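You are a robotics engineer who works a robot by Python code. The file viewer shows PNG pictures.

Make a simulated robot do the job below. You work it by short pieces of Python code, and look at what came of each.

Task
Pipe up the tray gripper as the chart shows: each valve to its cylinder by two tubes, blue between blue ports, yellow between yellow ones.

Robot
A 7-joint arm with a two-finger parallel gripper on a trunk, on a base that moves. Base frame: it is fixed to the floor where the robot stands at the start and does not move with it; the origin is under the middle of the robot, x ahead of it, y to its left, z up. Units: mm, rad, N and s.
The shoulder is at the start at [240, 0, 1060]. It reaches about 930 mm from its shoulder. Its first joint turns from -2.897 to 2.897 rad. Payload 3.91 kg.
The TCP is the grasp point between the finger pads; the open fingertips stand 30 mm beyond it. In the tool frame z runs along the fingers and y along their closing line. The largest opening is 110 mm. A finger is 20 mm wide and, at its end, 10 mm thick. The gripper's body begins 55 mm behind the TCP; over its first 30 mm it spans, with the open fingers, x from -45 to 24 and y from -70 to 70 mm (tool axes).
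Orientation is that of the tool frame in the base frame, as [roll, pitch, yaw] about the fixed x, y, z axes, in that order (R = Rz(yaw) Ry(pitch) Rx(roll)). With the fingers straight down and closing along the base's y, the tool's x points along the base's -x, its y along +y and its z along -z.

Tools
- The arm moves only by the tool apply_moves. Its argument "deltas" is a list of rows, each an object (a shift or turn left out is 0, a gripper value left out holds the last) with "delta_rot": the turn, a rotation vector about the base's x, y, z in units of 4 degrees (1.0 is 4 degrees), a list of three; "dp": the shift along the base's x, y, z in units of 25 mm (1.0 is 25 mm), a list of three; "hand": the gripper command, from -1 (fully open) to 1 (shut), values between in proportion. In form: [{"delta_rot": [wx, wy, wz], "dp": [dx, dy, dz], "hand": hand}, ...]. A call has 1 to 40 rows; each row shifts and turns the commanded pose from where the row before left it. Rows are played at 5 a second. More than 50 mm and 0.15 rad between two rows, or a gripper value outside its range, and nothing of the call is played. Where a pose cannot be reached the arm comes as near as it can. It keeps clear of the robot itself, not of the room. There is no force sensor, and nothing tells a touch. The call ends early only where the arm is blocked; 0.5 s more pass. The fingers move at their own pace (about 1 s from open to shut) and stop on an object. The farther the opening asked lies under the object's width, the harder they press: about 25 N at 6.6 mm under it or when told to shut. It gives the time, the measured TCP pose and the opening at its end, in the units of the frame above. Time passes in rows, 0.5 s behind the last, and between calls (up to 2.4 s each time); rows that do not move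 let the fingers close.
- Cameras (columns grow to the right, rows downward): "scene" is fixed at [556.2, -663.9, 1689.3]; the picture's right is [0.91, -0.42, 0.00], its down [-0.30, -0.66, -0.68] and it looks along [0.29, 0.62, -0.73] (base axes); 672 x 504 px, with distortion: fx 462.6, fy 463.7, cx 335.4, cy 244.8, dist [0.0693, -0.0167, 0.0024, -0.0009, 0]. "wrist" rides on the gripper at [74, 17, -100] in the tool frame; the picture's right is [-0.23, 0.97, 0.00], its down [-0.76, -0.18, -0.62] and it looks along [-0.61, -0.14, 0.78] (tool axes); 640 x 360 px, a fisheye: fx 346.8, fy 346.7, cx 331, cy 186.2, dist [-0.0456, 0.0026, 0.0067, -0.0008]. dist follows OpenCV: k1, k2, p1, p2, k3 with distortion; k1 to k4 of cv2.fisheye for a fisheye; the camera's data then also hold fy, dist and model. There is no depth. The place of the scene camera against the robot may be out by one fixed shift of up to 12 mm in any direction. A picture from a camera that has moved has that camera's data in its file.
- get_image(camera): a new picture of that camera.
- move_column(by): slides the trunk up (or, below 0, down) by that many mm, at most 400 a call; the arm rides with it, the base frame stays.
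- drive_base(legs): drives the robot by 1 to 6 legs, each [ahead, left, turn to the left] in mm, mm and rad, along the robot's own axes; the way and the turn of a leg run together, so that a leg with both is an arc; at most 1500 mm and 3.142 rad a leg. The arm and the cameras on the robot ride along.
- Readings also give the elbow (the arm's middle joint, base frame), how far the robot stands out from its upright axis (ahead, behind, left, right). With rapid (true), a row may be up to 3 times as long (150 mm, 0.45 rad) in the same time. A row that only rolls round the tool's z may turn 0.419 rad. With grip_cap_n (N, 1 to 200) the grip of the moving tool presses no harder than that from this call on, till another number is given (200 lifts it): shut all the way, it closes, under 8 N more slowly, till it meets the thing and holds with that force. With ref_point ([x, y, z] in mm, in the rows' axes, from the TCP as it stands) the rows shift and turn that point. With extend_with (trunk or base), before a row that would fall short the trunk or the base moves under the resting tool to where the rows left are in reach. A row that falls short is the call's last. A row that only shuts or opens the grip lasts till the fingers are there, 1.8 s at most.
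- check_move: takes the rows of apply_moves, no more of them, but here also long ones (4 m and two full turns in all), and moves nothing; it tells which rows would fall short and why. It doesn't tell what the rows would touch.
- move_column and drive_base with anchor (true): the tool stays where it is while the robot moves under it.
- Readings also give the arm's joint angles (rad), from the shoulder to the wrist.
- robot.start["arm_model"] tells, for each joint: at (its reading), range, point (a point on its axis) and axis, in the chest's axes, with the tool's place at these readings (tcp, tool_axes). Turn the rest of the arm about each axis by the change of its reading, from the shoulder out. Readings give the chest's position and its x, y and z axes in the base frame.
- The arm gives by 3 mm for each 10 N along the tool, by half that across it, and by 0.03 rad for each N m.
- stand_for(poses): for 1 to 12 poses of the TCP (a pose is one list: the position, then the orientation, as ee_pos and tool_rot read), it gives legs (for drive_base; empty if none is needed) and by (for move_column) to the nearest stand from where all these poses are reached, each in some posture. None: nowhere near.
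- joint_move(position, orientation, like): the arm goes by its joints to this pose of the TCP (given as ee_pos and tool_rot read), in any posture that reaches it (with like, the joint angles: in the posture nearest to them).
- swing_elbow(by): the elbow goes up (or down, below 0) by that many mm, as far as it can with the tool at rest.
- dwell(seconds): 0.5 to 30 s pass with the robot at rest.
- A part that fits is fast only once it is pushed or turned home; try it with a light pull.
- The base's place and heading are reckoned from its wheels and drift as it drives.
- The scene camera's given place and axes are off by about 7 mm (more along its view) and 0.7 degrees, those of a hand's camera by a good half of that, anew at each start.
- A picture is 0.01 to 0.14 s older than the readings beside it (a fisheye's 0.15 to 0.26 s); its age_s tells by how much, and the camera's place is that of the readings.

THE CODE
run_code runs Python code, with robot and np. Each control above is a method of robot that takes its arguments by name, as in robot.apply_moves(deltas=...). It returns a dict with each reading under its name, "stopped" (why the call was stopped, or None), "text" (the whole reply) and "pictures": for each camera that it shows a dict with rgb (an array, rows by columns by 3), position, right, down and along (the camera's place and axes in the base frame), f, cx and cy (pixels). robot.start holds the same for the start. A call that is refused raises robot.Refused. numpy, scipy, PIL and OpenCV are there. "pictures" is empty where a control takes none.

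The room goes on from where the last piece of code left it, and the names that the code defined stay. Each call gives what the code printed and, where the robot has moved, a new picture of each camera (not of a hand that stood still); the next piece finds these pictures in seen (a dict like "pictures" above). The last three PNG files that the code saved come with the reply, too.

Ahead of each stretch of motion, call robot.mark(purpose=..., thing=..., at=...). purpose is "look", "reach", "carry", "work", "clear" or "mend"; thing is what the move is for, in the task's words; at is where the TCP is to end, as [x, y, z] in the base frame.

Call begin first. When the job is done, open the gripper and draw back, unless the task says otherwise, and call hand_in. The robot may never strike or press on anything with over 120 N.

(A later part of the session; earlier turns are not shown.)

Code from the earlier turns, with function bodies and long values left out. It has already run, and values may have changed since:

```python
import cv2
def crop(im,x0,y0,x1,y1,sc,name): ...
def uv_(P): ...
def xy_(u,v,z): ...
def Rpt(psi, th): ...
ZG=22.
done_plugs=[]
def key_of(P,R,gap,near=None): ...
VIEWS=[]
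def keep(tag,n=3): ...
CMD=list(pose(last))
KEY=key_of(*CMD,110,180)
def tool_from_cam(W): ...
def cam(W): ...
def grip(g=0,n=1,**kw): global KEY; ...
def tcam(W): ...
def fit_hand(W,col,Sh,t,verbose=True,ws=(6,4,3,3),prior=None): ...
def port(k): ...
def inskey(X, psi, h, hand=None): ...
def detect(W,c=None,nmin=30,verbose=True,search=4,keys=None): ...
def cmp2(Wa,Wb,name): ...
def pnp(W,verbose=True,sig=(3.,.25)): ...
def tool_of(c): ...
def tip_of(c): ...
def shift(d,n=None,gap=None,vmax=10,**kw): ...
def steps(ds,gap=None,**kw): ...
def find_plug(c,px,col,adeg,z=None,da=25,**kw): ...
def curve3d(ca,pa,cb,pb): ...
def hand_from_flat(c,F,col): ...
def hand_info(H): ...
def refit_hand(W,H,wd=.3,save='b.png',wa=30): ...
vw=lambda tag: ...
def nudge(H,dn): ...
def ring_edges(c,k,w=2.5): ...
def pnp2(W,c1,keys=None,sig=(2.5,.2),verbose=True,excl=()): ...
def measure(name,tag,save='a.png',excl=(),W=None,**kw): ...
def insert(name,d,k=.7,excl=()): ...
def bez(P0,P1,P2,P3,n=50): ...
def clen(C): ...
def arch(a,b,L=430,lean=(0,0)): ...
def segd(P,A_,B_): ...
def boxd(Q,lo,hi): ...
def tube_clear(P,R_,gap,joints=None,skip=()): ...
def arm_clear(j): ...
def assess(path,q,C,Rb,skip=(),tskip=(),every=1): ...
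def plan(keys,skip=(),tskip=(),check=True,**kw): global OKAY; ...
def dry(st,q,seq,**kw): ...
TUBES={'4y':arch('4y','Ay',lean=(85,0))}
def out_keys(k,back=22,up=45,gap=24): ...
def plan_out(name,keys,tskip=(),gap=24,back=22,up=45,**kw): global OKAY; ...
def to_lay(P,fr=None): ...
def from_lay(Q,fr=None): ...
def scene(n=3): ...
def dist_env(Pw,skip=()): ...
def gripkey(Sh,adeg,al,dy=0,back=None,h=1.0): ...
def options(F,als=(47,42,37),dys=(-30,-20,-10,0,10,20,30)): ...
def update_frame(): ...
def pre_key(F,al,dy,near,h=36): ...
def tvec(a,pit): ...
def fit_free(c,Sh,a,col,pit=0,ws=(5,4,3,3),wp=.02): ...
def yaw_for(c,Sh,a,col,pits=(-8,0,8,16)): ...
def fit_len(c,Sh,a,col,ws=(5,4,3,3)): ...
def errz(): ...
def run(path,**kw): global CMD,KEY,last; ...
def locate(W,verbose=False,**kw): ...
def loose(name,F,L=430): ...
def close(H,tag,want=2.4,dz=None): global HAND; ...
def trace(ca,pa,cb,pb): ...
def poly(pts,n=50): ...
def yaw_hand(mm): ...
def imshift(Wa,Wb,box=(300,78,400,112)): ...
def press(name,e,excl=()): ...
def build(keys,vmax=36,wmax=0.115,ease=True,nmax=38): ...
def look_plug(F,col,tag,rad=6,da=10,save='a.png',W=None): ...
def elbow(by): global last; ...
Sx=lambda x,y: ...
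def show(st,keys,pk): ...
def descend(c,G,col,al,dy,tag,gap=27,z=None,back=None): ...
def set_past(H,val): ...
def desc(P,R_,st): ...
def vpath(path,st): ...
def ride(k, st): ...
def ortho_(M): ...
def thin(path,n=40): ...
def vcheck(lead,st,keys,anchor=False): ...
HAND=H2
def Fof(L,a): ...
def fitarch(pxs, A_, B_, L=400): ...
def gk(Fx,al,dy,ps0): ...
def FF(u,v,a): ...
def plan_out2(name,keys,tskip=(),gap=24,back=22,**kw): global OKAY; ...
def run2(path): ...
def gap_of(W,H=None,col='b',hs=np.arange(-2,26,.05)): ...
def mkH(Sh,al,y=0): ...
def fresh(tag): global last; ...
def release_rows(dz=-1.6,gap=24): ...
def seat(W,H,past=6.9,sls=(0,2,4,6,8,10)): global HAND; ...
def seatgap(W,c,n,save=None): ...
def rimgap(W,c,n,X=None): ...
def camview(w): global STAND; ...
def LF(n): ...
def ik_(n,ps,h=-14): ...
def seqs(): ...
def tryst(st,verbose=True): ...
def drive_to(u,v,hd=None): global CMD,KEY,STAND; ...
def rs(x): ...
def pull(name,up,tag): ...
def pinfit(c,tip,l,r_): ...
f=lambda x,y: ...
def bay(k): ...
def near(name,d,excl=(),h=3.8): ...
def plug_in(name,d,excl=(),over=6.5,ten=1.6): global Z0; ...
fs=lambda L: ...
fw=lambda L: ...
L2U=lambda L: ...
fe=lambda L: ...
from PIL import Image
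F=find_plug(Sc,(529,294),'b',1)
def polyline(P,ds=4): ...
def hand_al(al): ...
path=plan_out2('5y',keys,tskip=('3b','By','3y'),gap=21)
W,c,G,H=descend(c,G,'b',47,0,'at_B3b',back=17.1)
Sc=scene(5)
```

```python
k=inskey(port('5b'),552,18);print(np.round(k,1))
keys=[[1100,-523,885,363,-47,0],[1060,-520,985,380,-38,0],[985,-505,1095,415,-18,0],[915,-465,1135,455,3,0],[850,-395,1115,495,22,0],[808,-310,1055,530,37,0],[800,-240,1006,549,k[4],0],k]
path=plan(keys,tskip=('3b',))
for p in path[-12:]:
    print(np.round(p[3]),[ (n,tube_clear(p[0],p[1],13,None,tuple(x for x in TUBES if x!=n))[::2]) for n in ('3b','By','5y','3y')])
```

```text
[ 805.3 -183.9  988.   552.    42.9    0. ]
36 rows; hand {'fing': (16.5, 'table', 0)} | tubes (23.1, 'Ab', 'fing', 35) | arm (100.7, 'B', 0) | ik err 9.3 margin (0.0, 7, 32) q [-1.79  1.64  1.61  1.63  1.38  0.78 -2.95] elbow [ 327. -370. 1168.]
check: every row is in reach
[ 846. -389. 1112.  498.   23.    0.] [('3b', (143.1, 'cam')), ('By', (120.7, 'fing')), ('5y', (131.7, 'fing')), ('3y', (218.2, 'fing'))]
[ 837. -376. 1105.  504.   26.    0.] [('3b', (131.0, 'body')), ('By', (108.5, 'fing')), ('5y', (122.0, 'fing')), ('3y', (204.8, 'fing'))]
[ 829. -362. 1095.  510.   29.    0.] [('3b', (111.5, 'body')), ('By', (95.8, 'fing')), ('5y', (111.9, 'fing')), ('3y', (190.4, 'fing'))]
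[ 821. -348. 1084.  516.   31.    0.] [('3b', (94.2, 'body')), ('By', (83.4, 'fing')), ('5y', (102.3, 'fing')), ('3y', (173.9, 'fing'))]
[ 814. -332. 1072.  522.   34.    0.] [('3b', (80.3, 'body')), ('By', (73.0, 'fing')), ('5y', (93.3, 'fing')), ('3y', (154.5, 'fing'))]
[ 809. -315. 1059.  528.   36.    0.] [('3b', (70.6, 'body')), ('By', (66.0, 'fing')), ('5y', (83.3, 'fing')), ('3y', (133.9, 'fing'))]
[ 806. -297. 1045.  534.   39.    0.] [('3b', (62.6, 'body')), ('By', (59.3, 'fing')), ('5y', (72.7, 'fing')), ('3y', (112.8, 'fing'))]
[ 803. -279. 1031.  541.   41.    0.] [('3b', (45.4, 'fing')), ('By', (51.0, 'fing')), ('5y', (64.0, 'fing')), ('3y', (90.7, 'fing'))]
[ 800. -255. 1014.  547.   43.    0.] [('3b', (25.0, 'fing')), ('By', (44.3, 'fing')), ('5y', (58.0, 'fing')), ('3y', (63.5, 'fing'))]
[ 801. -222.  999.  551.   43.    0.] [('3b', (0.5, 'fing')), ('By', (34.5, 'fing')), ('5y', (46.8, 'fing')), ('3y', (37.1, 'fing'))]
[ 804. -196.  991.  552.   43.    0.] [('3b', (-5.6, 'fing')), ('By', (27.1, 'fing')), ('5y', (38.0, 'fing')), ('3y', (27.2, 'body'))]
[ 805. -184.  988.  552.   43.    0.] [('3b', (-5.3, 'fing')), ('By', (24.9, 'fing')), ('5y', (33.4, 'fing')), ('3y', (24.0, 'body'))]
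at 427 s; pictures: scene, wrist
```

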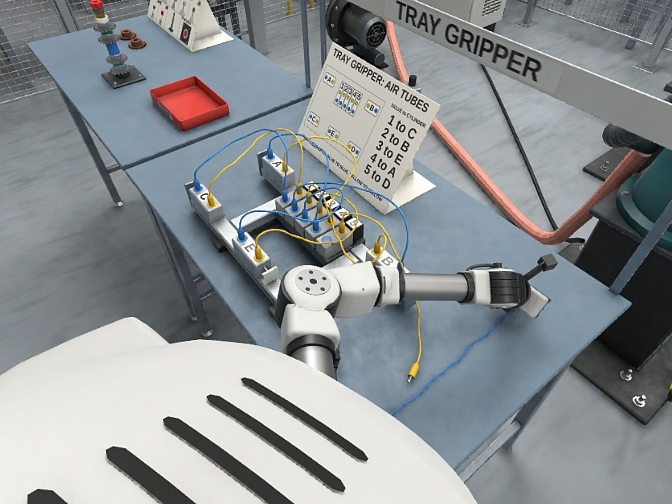

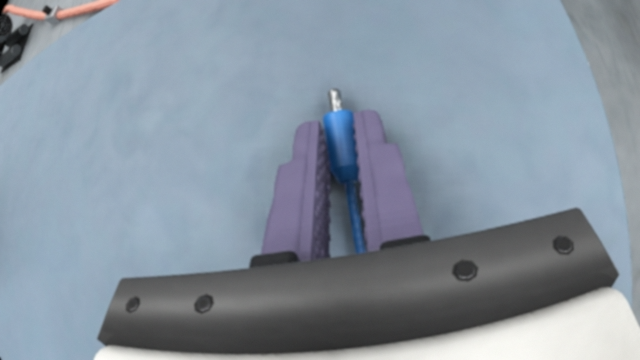

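```python
print([j['range'] for j in robot.start['arm_model']['joints']] if 'joints' in robot.start['arm_model'] else robot.start['arm_model'].keys())
for ps in (540,543,546):
    k=inskey(port('5b'),ps,18);kh=inskey(port('5b'),ps,-16)
    keys=[[1100,-523,885,363,-47,0],[1060,-520,985,380,-38,0],[985,-505,1095,415,-18,0],[915,-465,1135,453,3,0],[850,-395,1115,491,22,0],[808,-310,1055,524,37,0],[800,-240,1006,ps-2,k[4],0],k]
    path=plan(keys+[kh],tskip=('3b',),skip=('p5b',),check=False)
    R_=Rpt(kh[3],kh[4]);P=xy_(*kh[:3])-ZG*R_[:,2];print(tube_clear(P,R_,13,None,('3b','By')))
```

```text
dict_keys(['at', 'range', 'point', 'axis', 'slides', 'tcp', 'tool_axes'])
36 rows; hand {'cam': (5.6, 'pEy', 35), 'fing': (0.1, 'valves', 35)} | tubes (-0.7, '3y', 'fing', 35) | arm (100.6, 'B', 0) | ik err 0.0 margin (0.2, 6, 15) q [-1.76  1.48  1.54  1.5   1.3   0.93 -2.59] elbow [ 339. -367. 1114.]
(-0.7, '3y', 'fing')
36 rows; hand {'cam': (9.9, 'pEy', 35), 'fing': (0.1, 'valves', 35)} | tubes (-0.8, '3y', 'fing', 35) | arm (100.7, 'B', 0) | ik err 0.0 margin (0.19, 7, 31) q [-1.77  1.5   1.56  1.54  1.33  0.89 -2.67] elbow [ 335. -368. 1119.]
(-0.8, '3y', 'fing')
37 rows; hand {'cam': (17.1, 'pEy', 36), 'fing': (0.1, 'valves', 36)} | tubes (-1.4, '3y', 'fing', 36) | arm (100.5, 'B', 0) | ik err 0.0 margin (0.11, 7, 32) q [-1.78  1.52  1.58  1.57  1.37  0.85 -2.76] elbow [ 332. -368. 1126.]
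(-1.4, '3y', 'fing')
at 427 s; pictures: none, as the robot has not moved
```

```python
k=inskey(port('5b'),545,18)
keys=[[1100,-523,885,363,-47,0],[1060,-520,985,380,-38,0],[985,-505,1095,415,-18,0],[915,-465,1135,453,3,0],[850,-395,1115,491,22,0],[808,-310,1055,523,37,0],[800,-240,1006,541,k[4],0],k]
path=plan(keys,tskip=('3b',))
assert OKAY
robot.mark(purpose='carry',thing='blue tube end to port 5 blue',at=[float(x) for x in path[-1][0]])
run(path+[path[-1]]*2)
W,c,d=measure('5b','pre_5b')
Image.fromarray(W['rgb']).resize((1280,720),Image.LANCZOS).save('b.png')
```

```text
35 rows; hand {'fing': (16.4, 'table', 0)} | tubes (23.3, '3y', 'cam', 34) | arm (100.7, 'B', 0) | ik err 0.0 margin (0.19, 7, 32) q [-1.78  1.55  1.53  1.56  1.33  0.91 -2.75] elbow [ 333. -367. 1139.]
check: every row is in reach
t 434.6 gap 12.6 err uvz [ 0.25  0.63 -0.18] elbow [ 333. -365. 1133.] q [-1.77  1.52  1.5   1.56  1.36  0.93 -2.74]
pnp2 {'5b': 47} shift [ 1.18 -0.39 -0.83] rot [-0.04 -0.   -0.03] bias [0.12 0.12] med 0.07 sd [0.57 0.79 1.12]
tip - port [ 0.3   1.32 16.56] (away from camera 0.42, sideways 1.29) axis deg [-0.18  0.58]
at 435 s; pictures: scene, wrist, a.png, b.png
```

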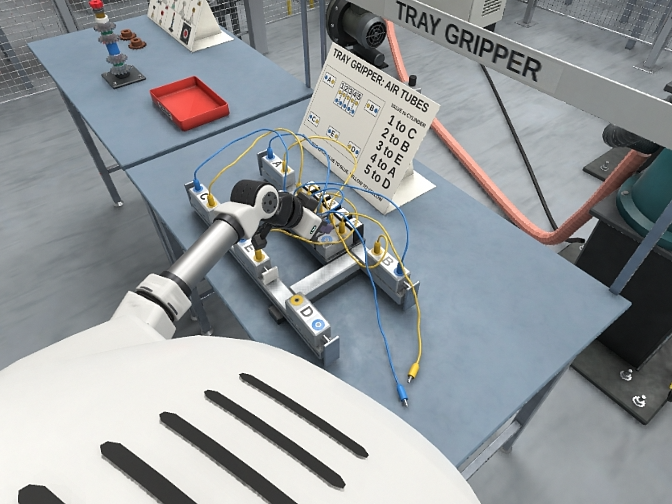

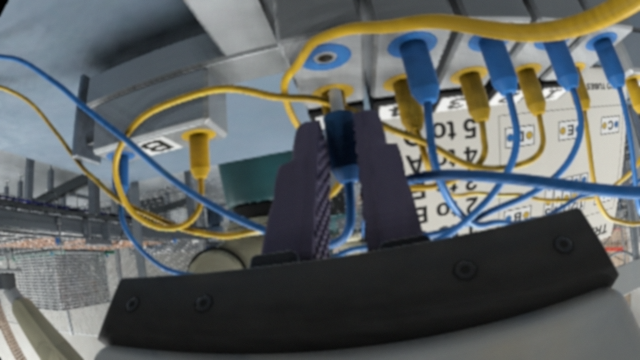

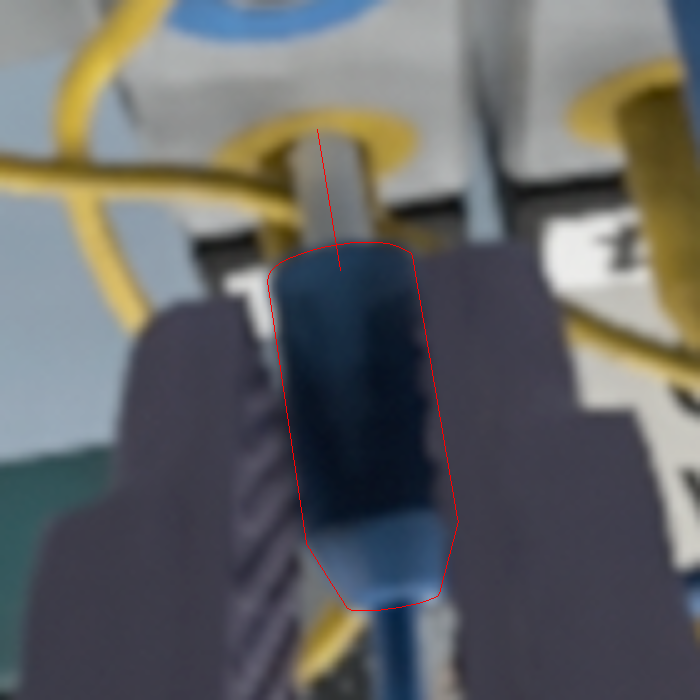

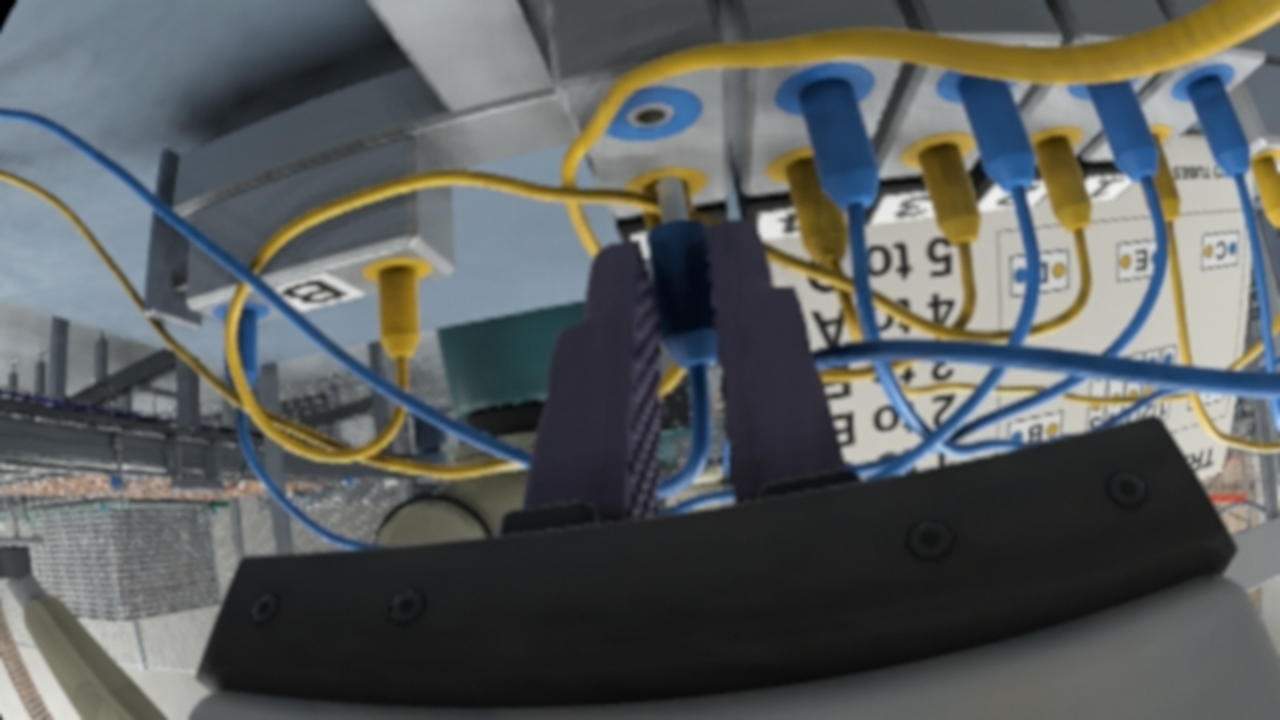

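```python
yaw_hand(.25);W,c,d=measure('5b','',W=W,save=None)
plug_in('5b',d)
```

```text
pnp2 {'5b': 47} shift [ 1.18 -0.39 -0.83] rot [-0.04 -0.   -0.03] bias [0.12 0.12] med 0.07 sd [0.57 0.79 1.12]
tip - port [ 0.28  1.57 16.56] (away from camera 0.42, sideways 1.53) axis deg [-0.22  1.04]
t 435.5 gap 12.6 err uvz [-0.53 -0.54 -0.32] elbow [ 331. -369. 1125.] q [-1.78  1.5   1.52  1.56  1.37  0.91 -2.74]
pnp2 {'5b': 36} shift [ 0.26 -0.37 -0.31] rot [-0.05  0.01  0.03] bias [0.11 0.12] med 0.06 sd [0.57 0.76 1.33]
tip - port [ 0.75 -0.79  4.71] (away from camera 0.67, sideways -0.85) axis deg [-0.17  1.08]
t 436.6 gap 12.6 err uvz [-0.72  1.13  0.89] elbow [ 332. -370. 1123.] q [-1.78  1.49  1.54  1.57  1.38  0.9  -2.74]
gap in 4.050000000000005 0.8933051726259009
t 437.5 gap 12.6 err uvz [-2.18  1.48  8.09] elbow [ 334. -369. 1114.] q [-1.78  1.47  1.54  1.57  1.39  0.88 -2.73]
home gap 1.00  neutral by picture 956.5 by reading 958.3
NOT HOME?
at 438 s; pictures: scene, wrist, b.png
```

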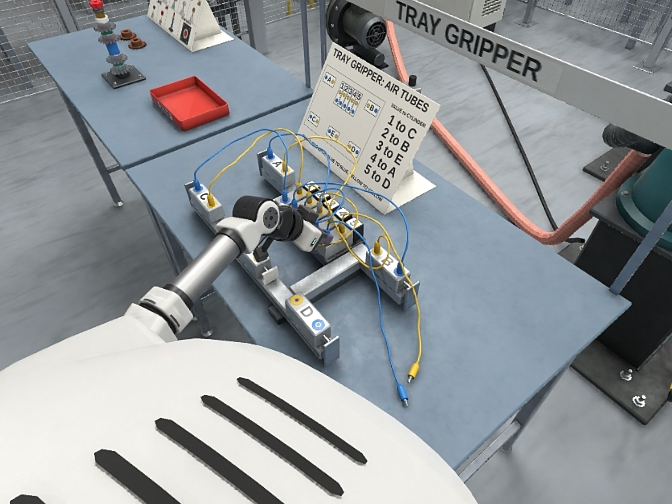

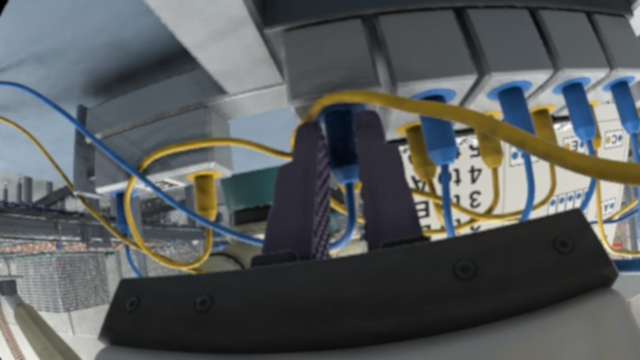

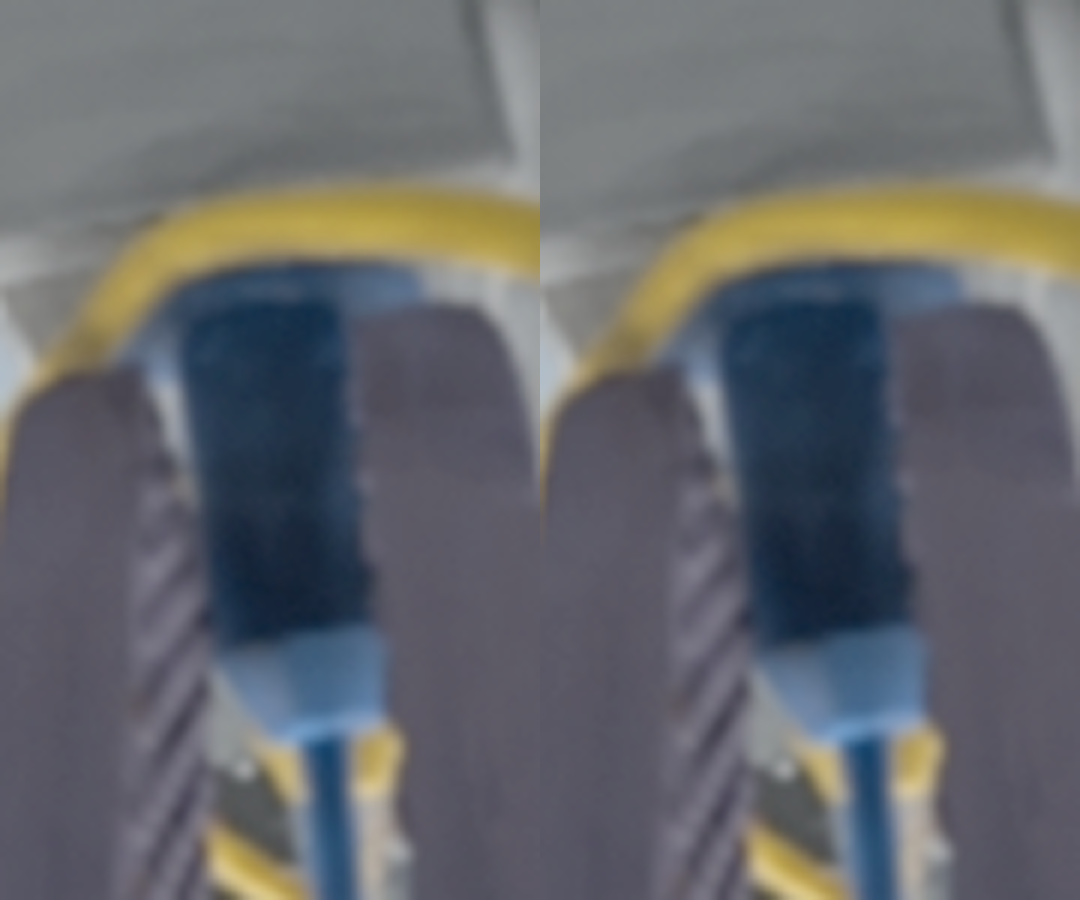

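```python
W1=keep('home_5b',n=8);print(gap_of(W1,col='b'),key_of(W1['P'],W1['R'],0,KEY[3]),KEY)
im=W1['rgb'].astype(float);im=(255*(im/255)**.6).clip(0,255).astype(np.uint8)
crop(im,280,75,400,165,10,'a.png')
Sc=scene(6);crop(Sc['rgb'],290,200,380,280,12,'b.png')
```

```text
(np.float64(1.0250000000000026), np.float64(0.542770669804477)) [802.4043445750949, -182.71070040384149, 958.2840056724846, 544.9419761145566, 43.65953050569879, 0] [804.3740688637713, -184.2197286990541, 949.9938889406594, 545.0000000000001, 42.91200381189176, 0.0]
at 438 s; pictures: a.png, b.png
```

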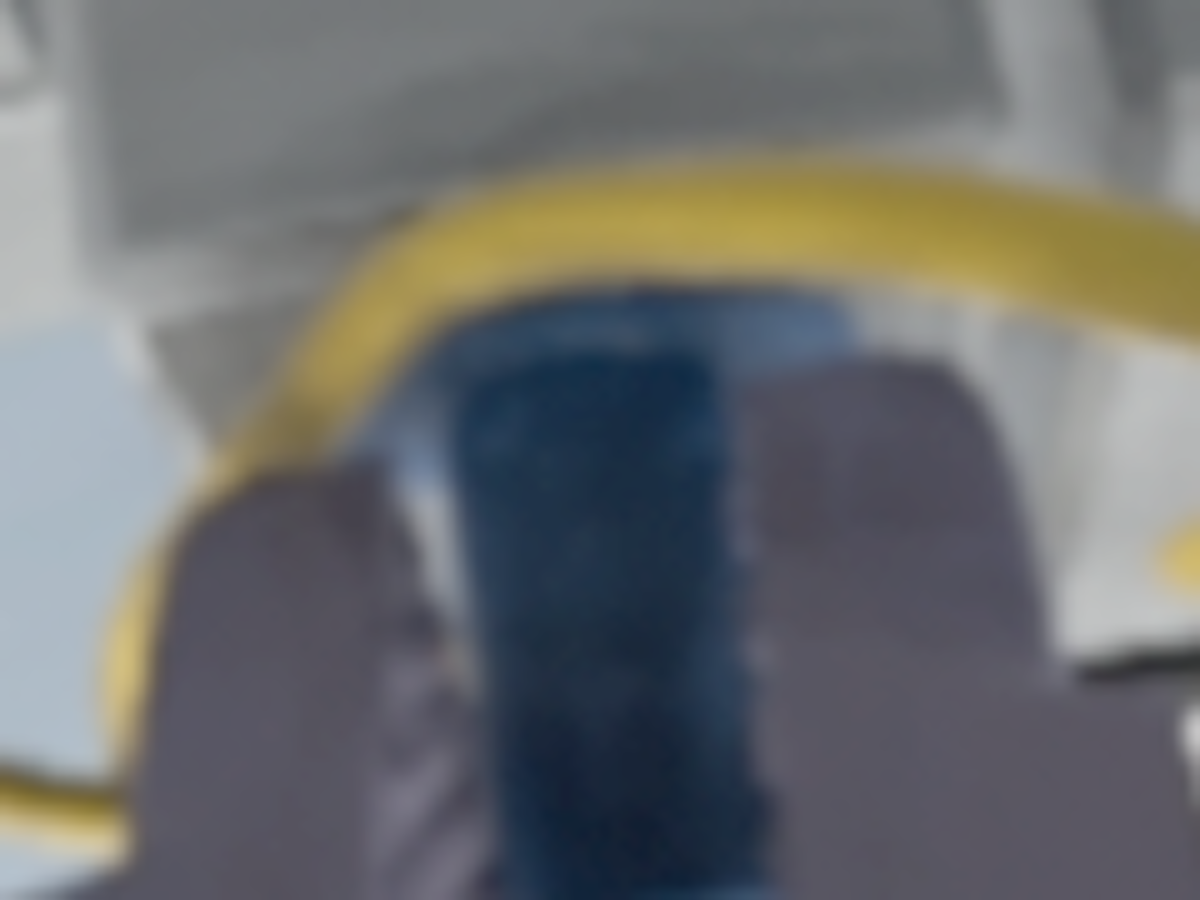

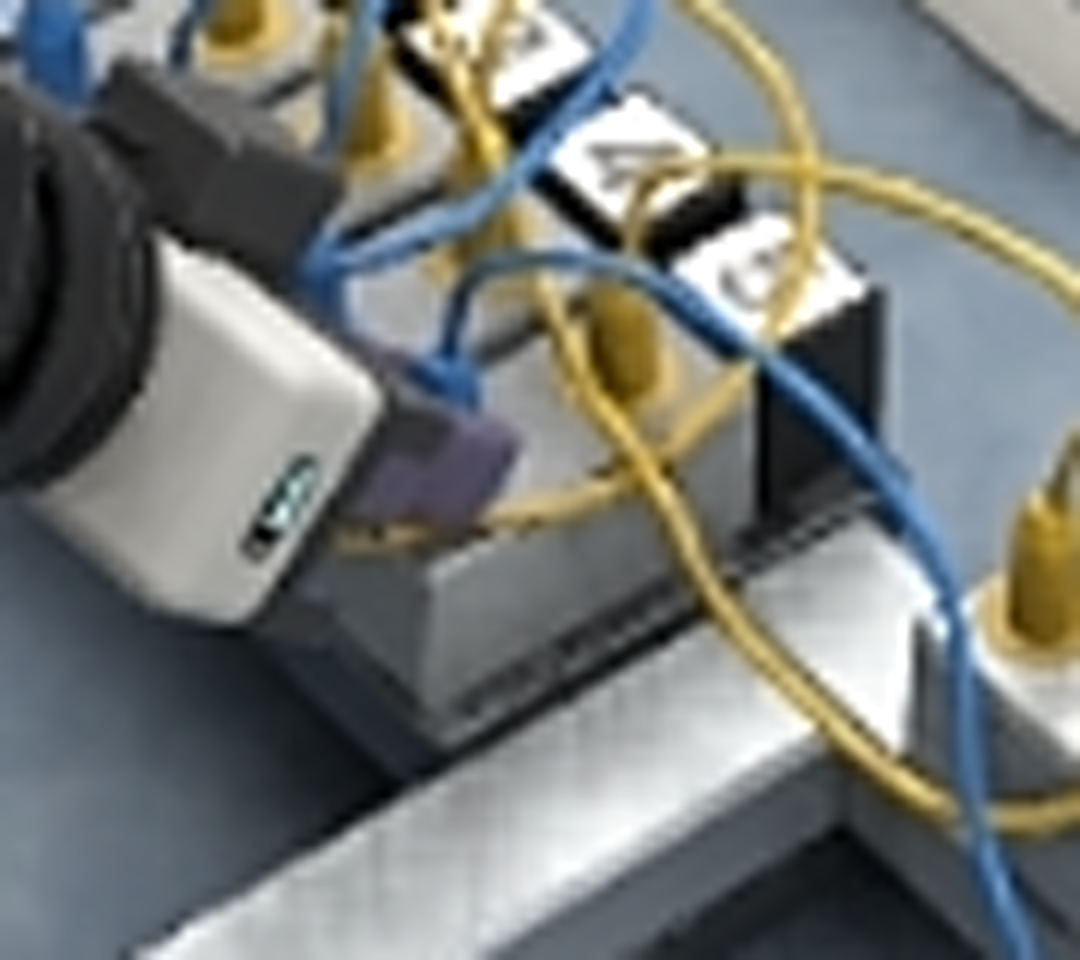

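```python
robot.mark(purpose='mend',thing='take the blue tube end 3 mm higher so the fingertip clears the yellow tube',at=[float(x) for x in port('5b')+[0,0,33]])
up=958.2-KEY[2]
steps([[-.3,.5,up*.55,0],[-.3,.5,up*.45,0],[0,0,0,18]])
steps([[0,0,2,18],[0,0,1.2,18],[0,0,0,18],[0,0,0,0]])
W=keep('regrip_5b',n=6);print(key_of(W['P'],W['R'],0,KEY[3]),KEY,W['gap'])
im=W['rgb'].astype(float);im=(255*(im/255)**.6).clip(0,255).astype(np.uint8)
crop(im,280,75,400,195,8,'a.png')
```

```text
t 438.6 gap 17.9 err uvz [-0.61  1.07 -0.11] elbow [ 332. -369. 1117.] q [-1.78  1.48  1.54  1.56  1.38  0.89 -2.72]
t 439.9 gap 12.5 err uvz [ 0.2   0.16 -0.71] elbow [ 333. -371. 1118.] q [-1.78  1.48  1.54  1.56  1.38  0.9  -2.73]
[804.0139460752525, -183.16295001284053, 960.717952770909, 544.7562566160836, 43.02941342042218, 0] [803.7740688637714, -183.2197286990541, 961.4000000000001, 545.0000000000001, 42.91200381189176, 0.0] 12.5
at 440 s; pictures: scene, wrist, a.png
```

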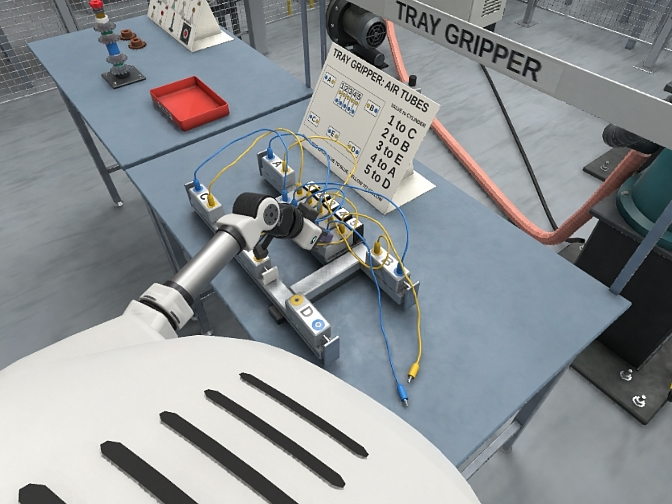

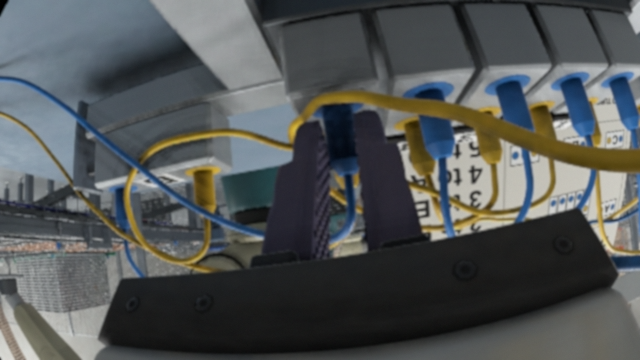

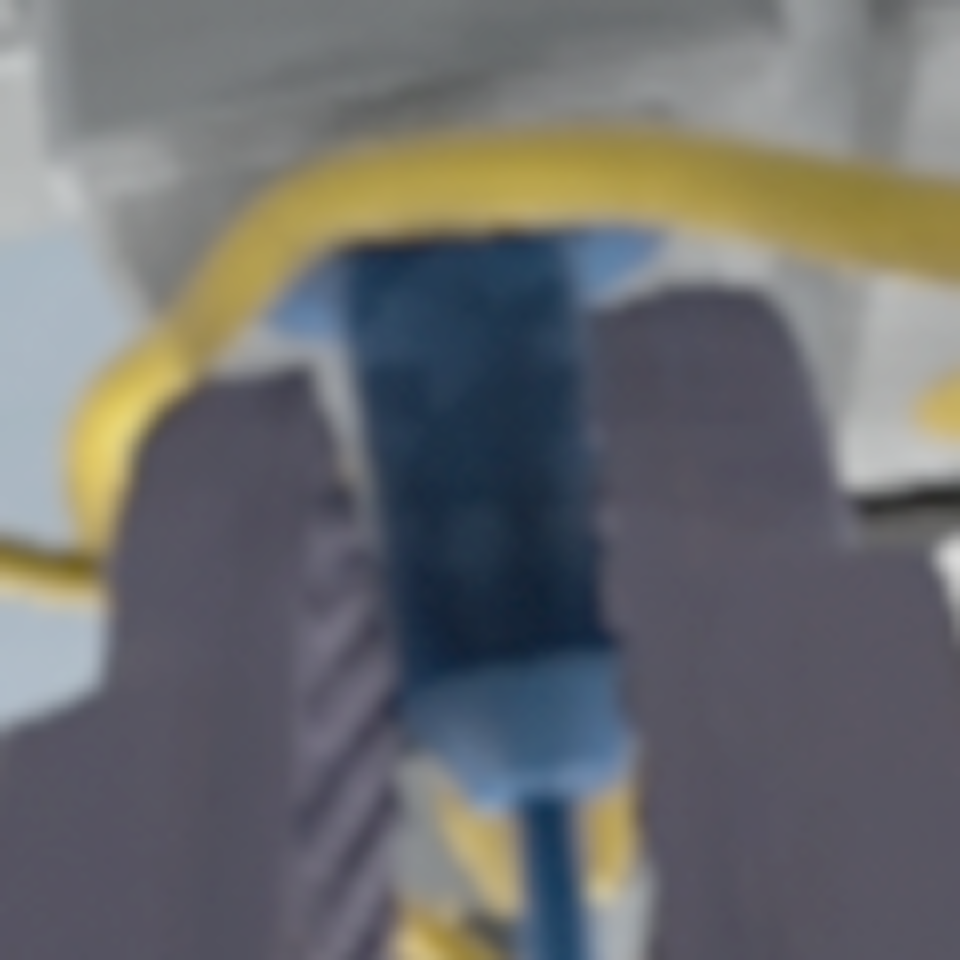

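```python
Wa=W
robot.mark(purpose='work',thing='push tube end home in port 5 blue',at=[float(x) for x in port('5b')+[0,0,32]])
dn=KEY[2]-953.0
steps([[0,0,-dn*f] for f in(.38,.36,.26,0,0)]);W1=keep('home_5b',n=6);print(key_of(W1['P'],W1['R'],0,KEY[3]),KEY,W1['gap'])
def g2(W):
    im=W['rgb'].astype(float);im=(255*(im/255)**.6).clip(0,255).astype(np.uint8);return cv2.resize(im[75:195,290:390],None,fx=7,fy=7,interpolation=cv2.INTER_CUBIC)
Image.fromarray(np.hstack([g2(Wa),g2(W1)])).save('a.png')
```

```text
t 441.0 gap 12.5 err uvz [-0.35 -0.84  6.89] elbow [ 329. -371. 1116.] q [-1.78  1.47  1.54  1.56  1.38  0.88 -2.72]
[803.7531916195802, -184.1199030089857, 960.1906609693016, 544.7012173540475, 44.06046207062087, 0] [803.7740688637714, -183.2197286990541, 953.0000000000001, 545.0000000000001, 42.91200381189176, 0.0] 12.5
at 441 s; pictures: scene, wrist, a.png
```

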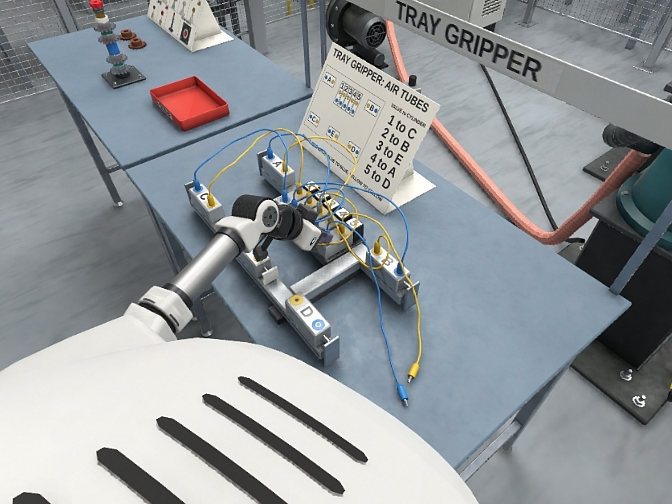

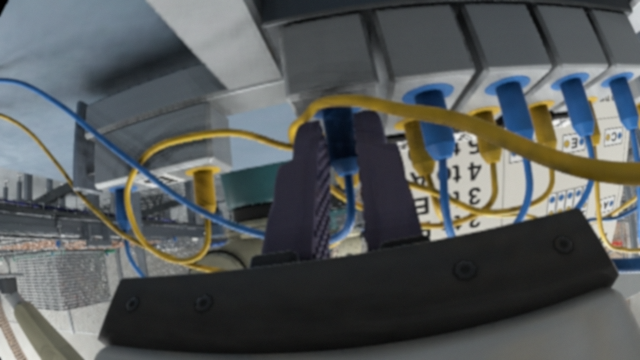

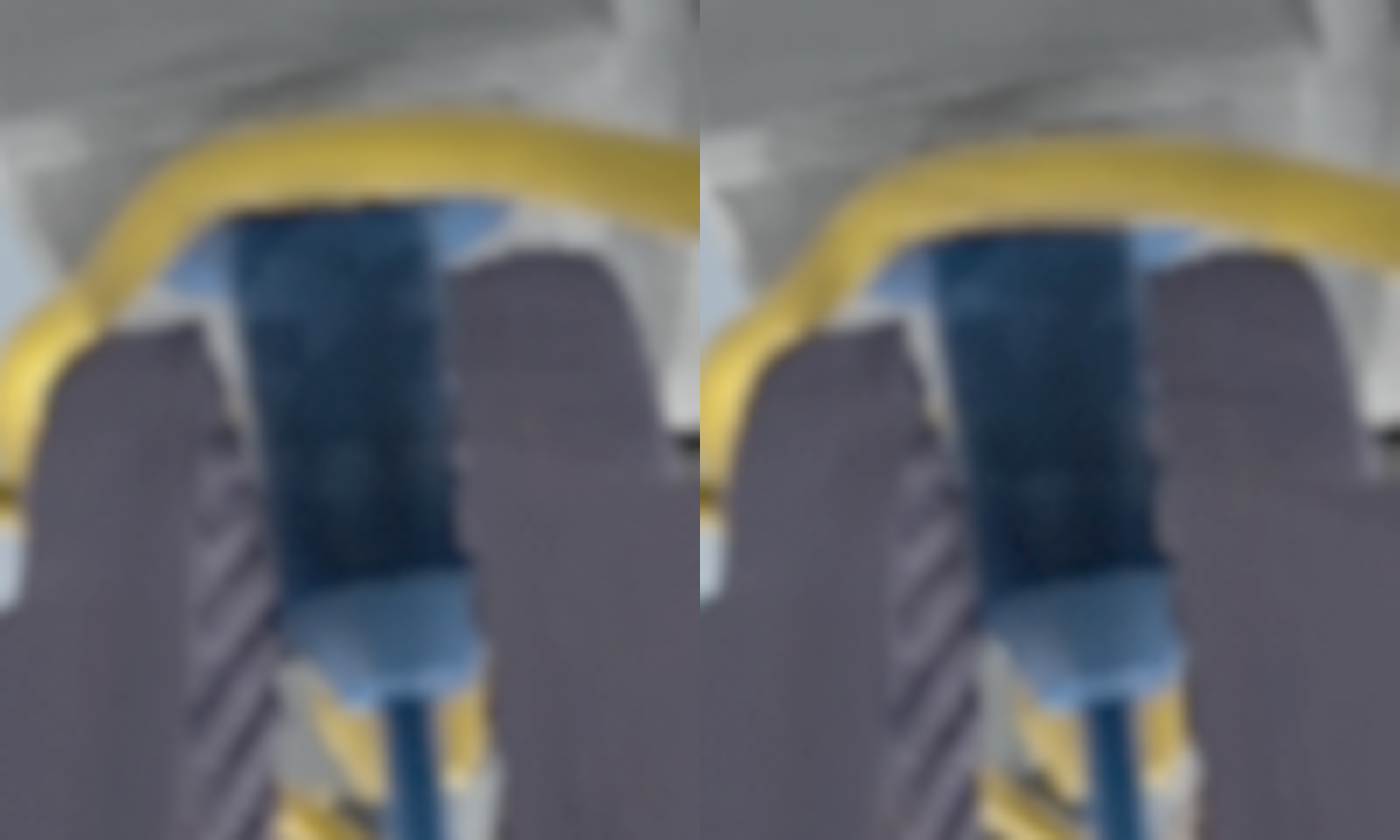

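```python
hs=[v for v in VIEWS if v['tag'] in('home_5b','regrip_5b')];print([v['tag'] for v in hs])
ref=hs[1]
def shift(a,b,box,r=14):
    x0,y0,x1,y1=box;s=8
    A=cv2.resize(a['rgb'],None,fx=s,fy=s,interpolation=cv2.INTER_CUBIC)[y0*s:y1*s,x0*s:x1*s].astype(np.float32)
    B=cv2.resize(b['rgb'],None,fx=s,fy=s,interpolation=cv2.INTER_CUBIC)[(y0-r)*s:(y1+r)*s,(x0-5)*s:(x1+5)*s].astype(np.float32)
    m=cv2.matchTemplate(B,A,cv2.TM_CCOEFF_NORMED);j,i=np.unravel_index(m.argmax(),m.shape);return round(i/s-5,2),round(j/s-r,2),round(float(m.max()),2)
for v in hs[2:]:
    print(v['tag'],'cone',shift(ref,v,(334,160,356,186)),'valve front',shift(ref,v,(280,60,385,88)),'4b',shift(ref,v,(415,84,460,100)),'4b rear',shift(ref,v,(420,145,460,170)))
def g3(W):
    im=W['rgb'].astype(float);im=(255*(im/255)**.6).clip(0,255).astype(np.uint8);return cv2.resize(im[85:195,305:380],None,fx=6,fy=6,interpolation=cv2.INTER_CUBIC)
Image.fromarray(np.hstack([g3(ref),g3(hs[-1]),g3(vw('home_3b'))])).save('a.png')
```

```text
['home_5b', 'home_5b', 'regrip_5b', 'home_5b']
regrip_5b cone (np.float64(-1.38), np.float64(-8.12), 0.97) valve front (np.float64(-2.0), np.float64(-6.12), 0.92) 4b (np.float64(-2.75), np.float64(-6.38), 0.99) 4b rear (np.float64(-3.0), np.float64(-6.12), 0.89)
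home_5b cone (np.float64(-1.25), np.float64(-7.88), 0.98) valve front (np.float64(-1.88), np.float64(-4.75), 0.96) 4b (np.float64(-2.38), np.float64(-5.38), 0.99) 4b rear (np.float64(-1.75), np.float64(-4.62), 0.97)
at 441 s; pictures: a.png
```

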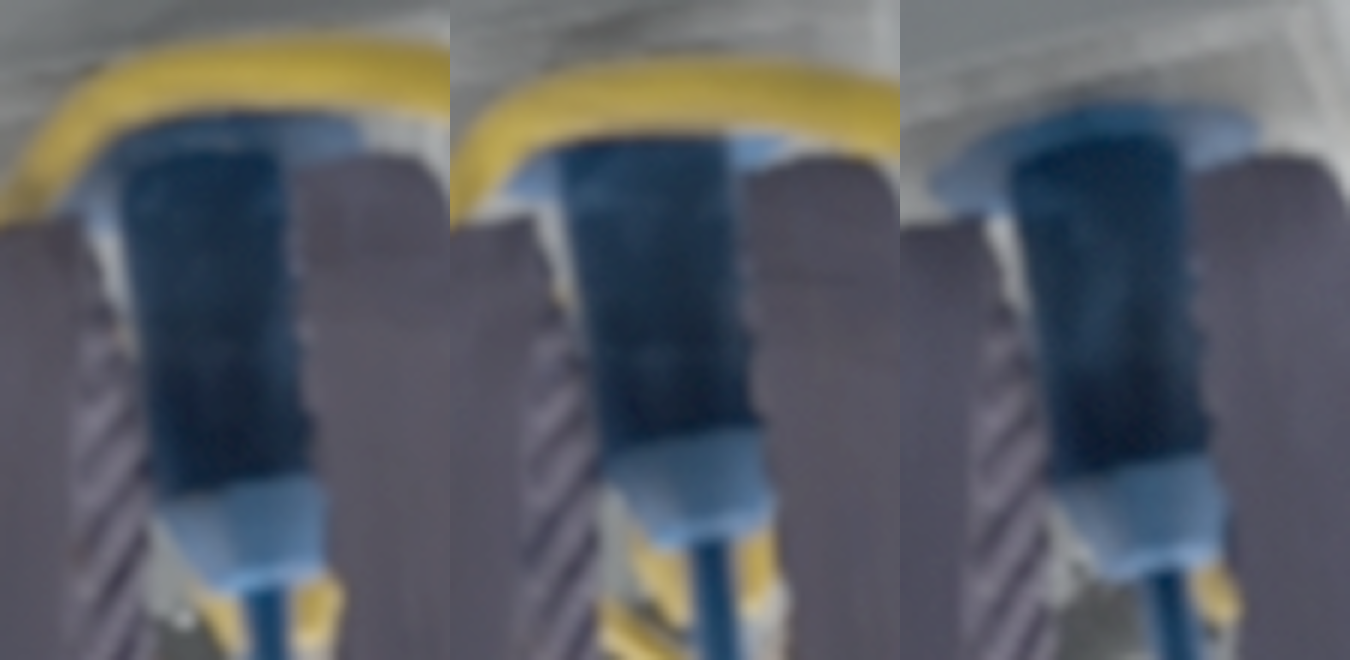

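```python
Z0=960.3;up=Z0+1.7-KEY[2]
steps([[0,0,up*f] for f in(.45,.4,.15,0,0)]);W=keep('pull_5b',n=6);print(key_of(W['P'],W['R'],0,KEY[3]),KEY)
v=W;print('cone',shift(ref,v,(334,160,356,186)),'valve front',shift(ref,v,(280,60,385,88)),'4b',shift(ref,v,(415,84,460,100)),'4b rear',shift(ref,v,(420,145,460,170)))
Image.fromarray(np.hstack([g3(W1),g3(W)])).save('a.png')
Sc=scene(6);crop(Sc['rgb'],270,200,470,430,5,'b.png')
```

```text
t 442.7 gap 12.5 err uvz [-0.36 -0.02 -1.31] elbow [ 332. -371. 1119.] q [-1.78  1.48  1.54  1.56  1.38  0.9  -2.73]
[803.4263483864529, -183.34167621359347, 960.6881088584618, 544.8504181209445, 42.915225359140635, 0] [803.7740688637714, -183.2197286990541, 962.0, 545.0000000000001, 42.91200381189176, 0.0]
cone (np.float64(-1.38), np.float64(-7.88), 0.97) valve front (np.float64(-1.75), np.float64(-4.88), 0.92) 4b (np.float64(-2.5), np.float64(-5.5), 0.99) 4b rear (np.float64(-2.62), np.float64(-4.62), 0.89)
at 443 s; pictures: scene, wrist, a.png, b.png
```

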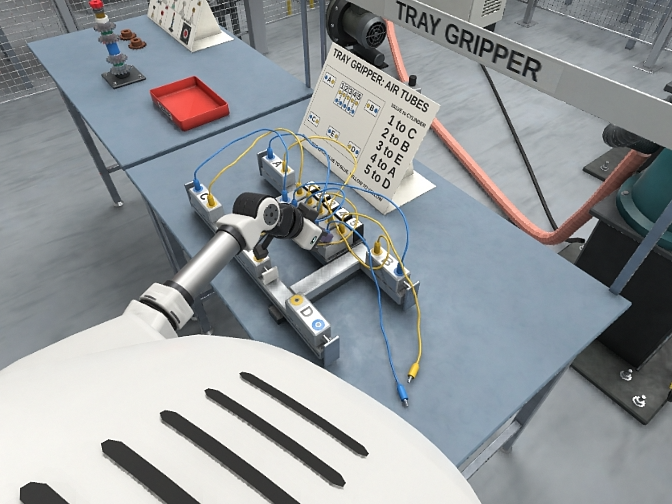

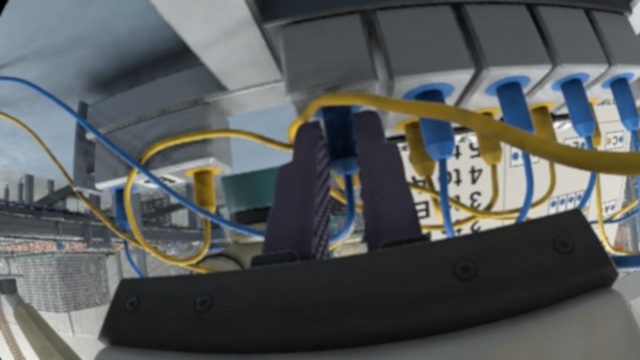

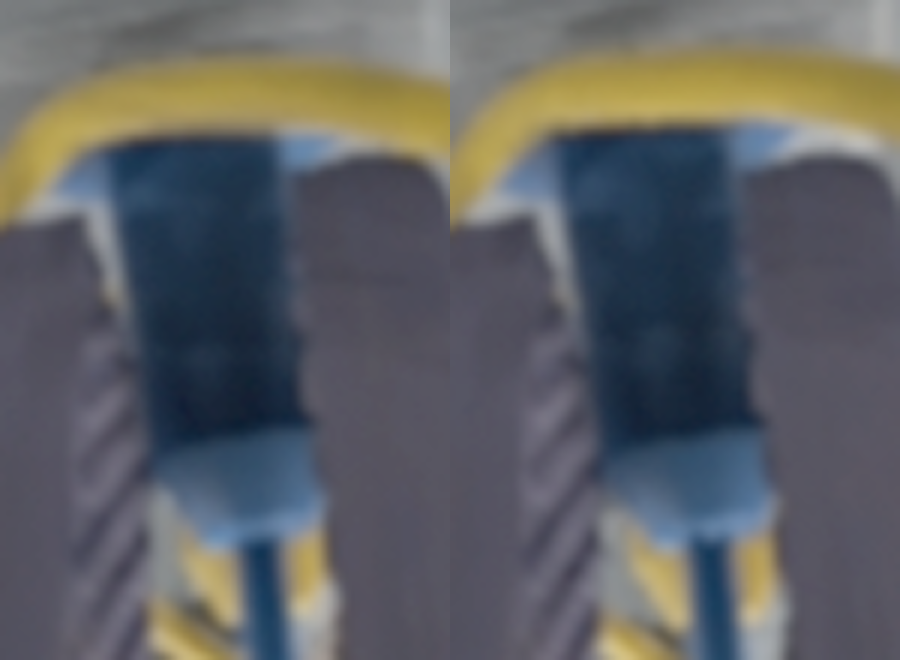

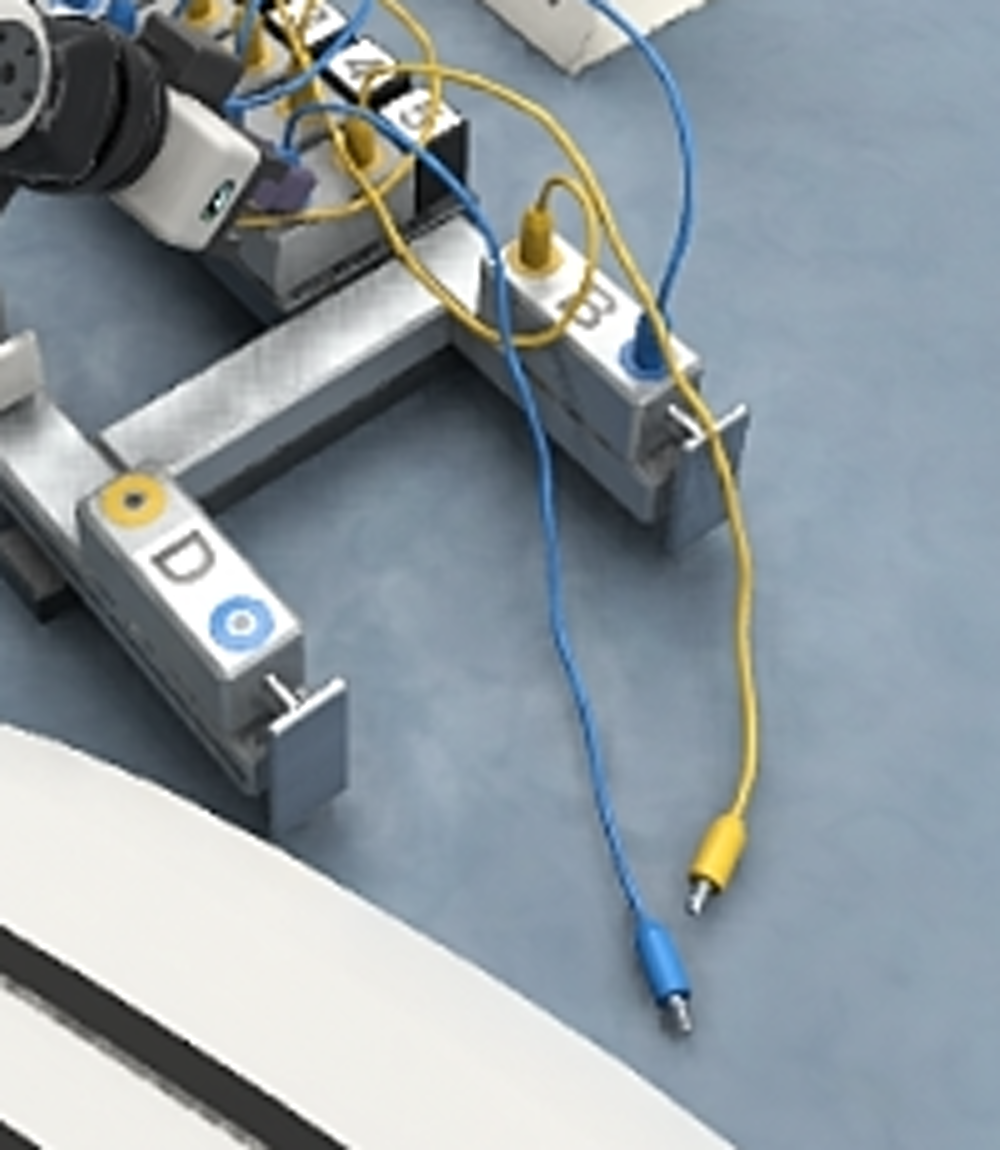

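```python
done_plugs.append('5b')
FY=find_plug(Sc,(414,371),'y',205);FB=find_plug(Sc,(403,393),'b',250)
cw=locate(W)
def s5(x,y): return (270+(x+.5)/5-.5,200+(y+.5)/5-.5)
pb=[s5(*p) for p in [(290,145),(292,120),(320,107),(360,115),(410,145),(460,190),(490,235),(500,290),(508,350),(535,420),(548,480),(552,560),(556,630),(580,700),(597,790),(618,865),(640,920)]]
py=[s5(*p) for p in [(362,115),(368,82),(400,68),(450,75),(500,92),(550,125),(585,180),(615,245),(650,310),(680,370),(710,425),(733,500),(746,570),(746,660),(753,750),(740,810)]]
Image.fromarray(cv2.resize(W['rgb'][40:300,0:300],None,fx=4,fy=4,interpolation=cv2.INTER_CUBIC)).save('a.png')
trace(cw,[(255,234),(215,215),(180,196),(150,178),(120,158),(90,133),(60,108),(30,85),(5,77)],Sc,pb)
trace(cw,[(205,269),(180,262),(130,241),(105,222),(80,198),(55,160),(30,128),(5,113)],Sc,py)
print('lay->uv offset',uv_(from_lay(np.array([811,-183,940.]))) if 1 else 0)
```

```text
plug shoulder [ 769.86 -509.14  856.2 ] a 205.0 rms 0.29 28
plug shoulder [ 728.8  -532.59  856.2 ] a 246.7 rms 0.09 29
no rings
[255 234] [[849.0, -249.0, 990.0]]
[215 215] [[856.0, -275.0, 975.0]]
[180 196] [[852.0, -295.0, 961.0]]
[150 178] [[844.0, -312.0, 949.0]]
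[120 158] [[836.0, -330.0, 934.0]]
[ 90 133] [[830.0, -354.0, 913.0]]
[ 60 108] [[817.0, -377.0, 892.0]]
[30 85] [[800.0, -401.0, 872.0]]
[ 5 77] [[788.0, -428.0, 859.0]]
[205 269] [[886.0, -300.0, 1007.0]]
[180 262] [[883.0, -318.0, 1000.0]]
[130 241] [[875.0, -357.0, 982.0]]
[105 222] [[873.0, -380.0, 965.0]]
[ 80 198] [[872.0, -409.0, 943.0]]
[ 55 160] [[865.0, -438.0, 906.0]]
[ 30 128] [[848.0, -464.0, 874.0]]
[  5 113] [[829.0, -490.0, 857.0]]
lay->uv offset [ 806.46 -170.58  940.  ]
at 443 s; pictures: a.png
```

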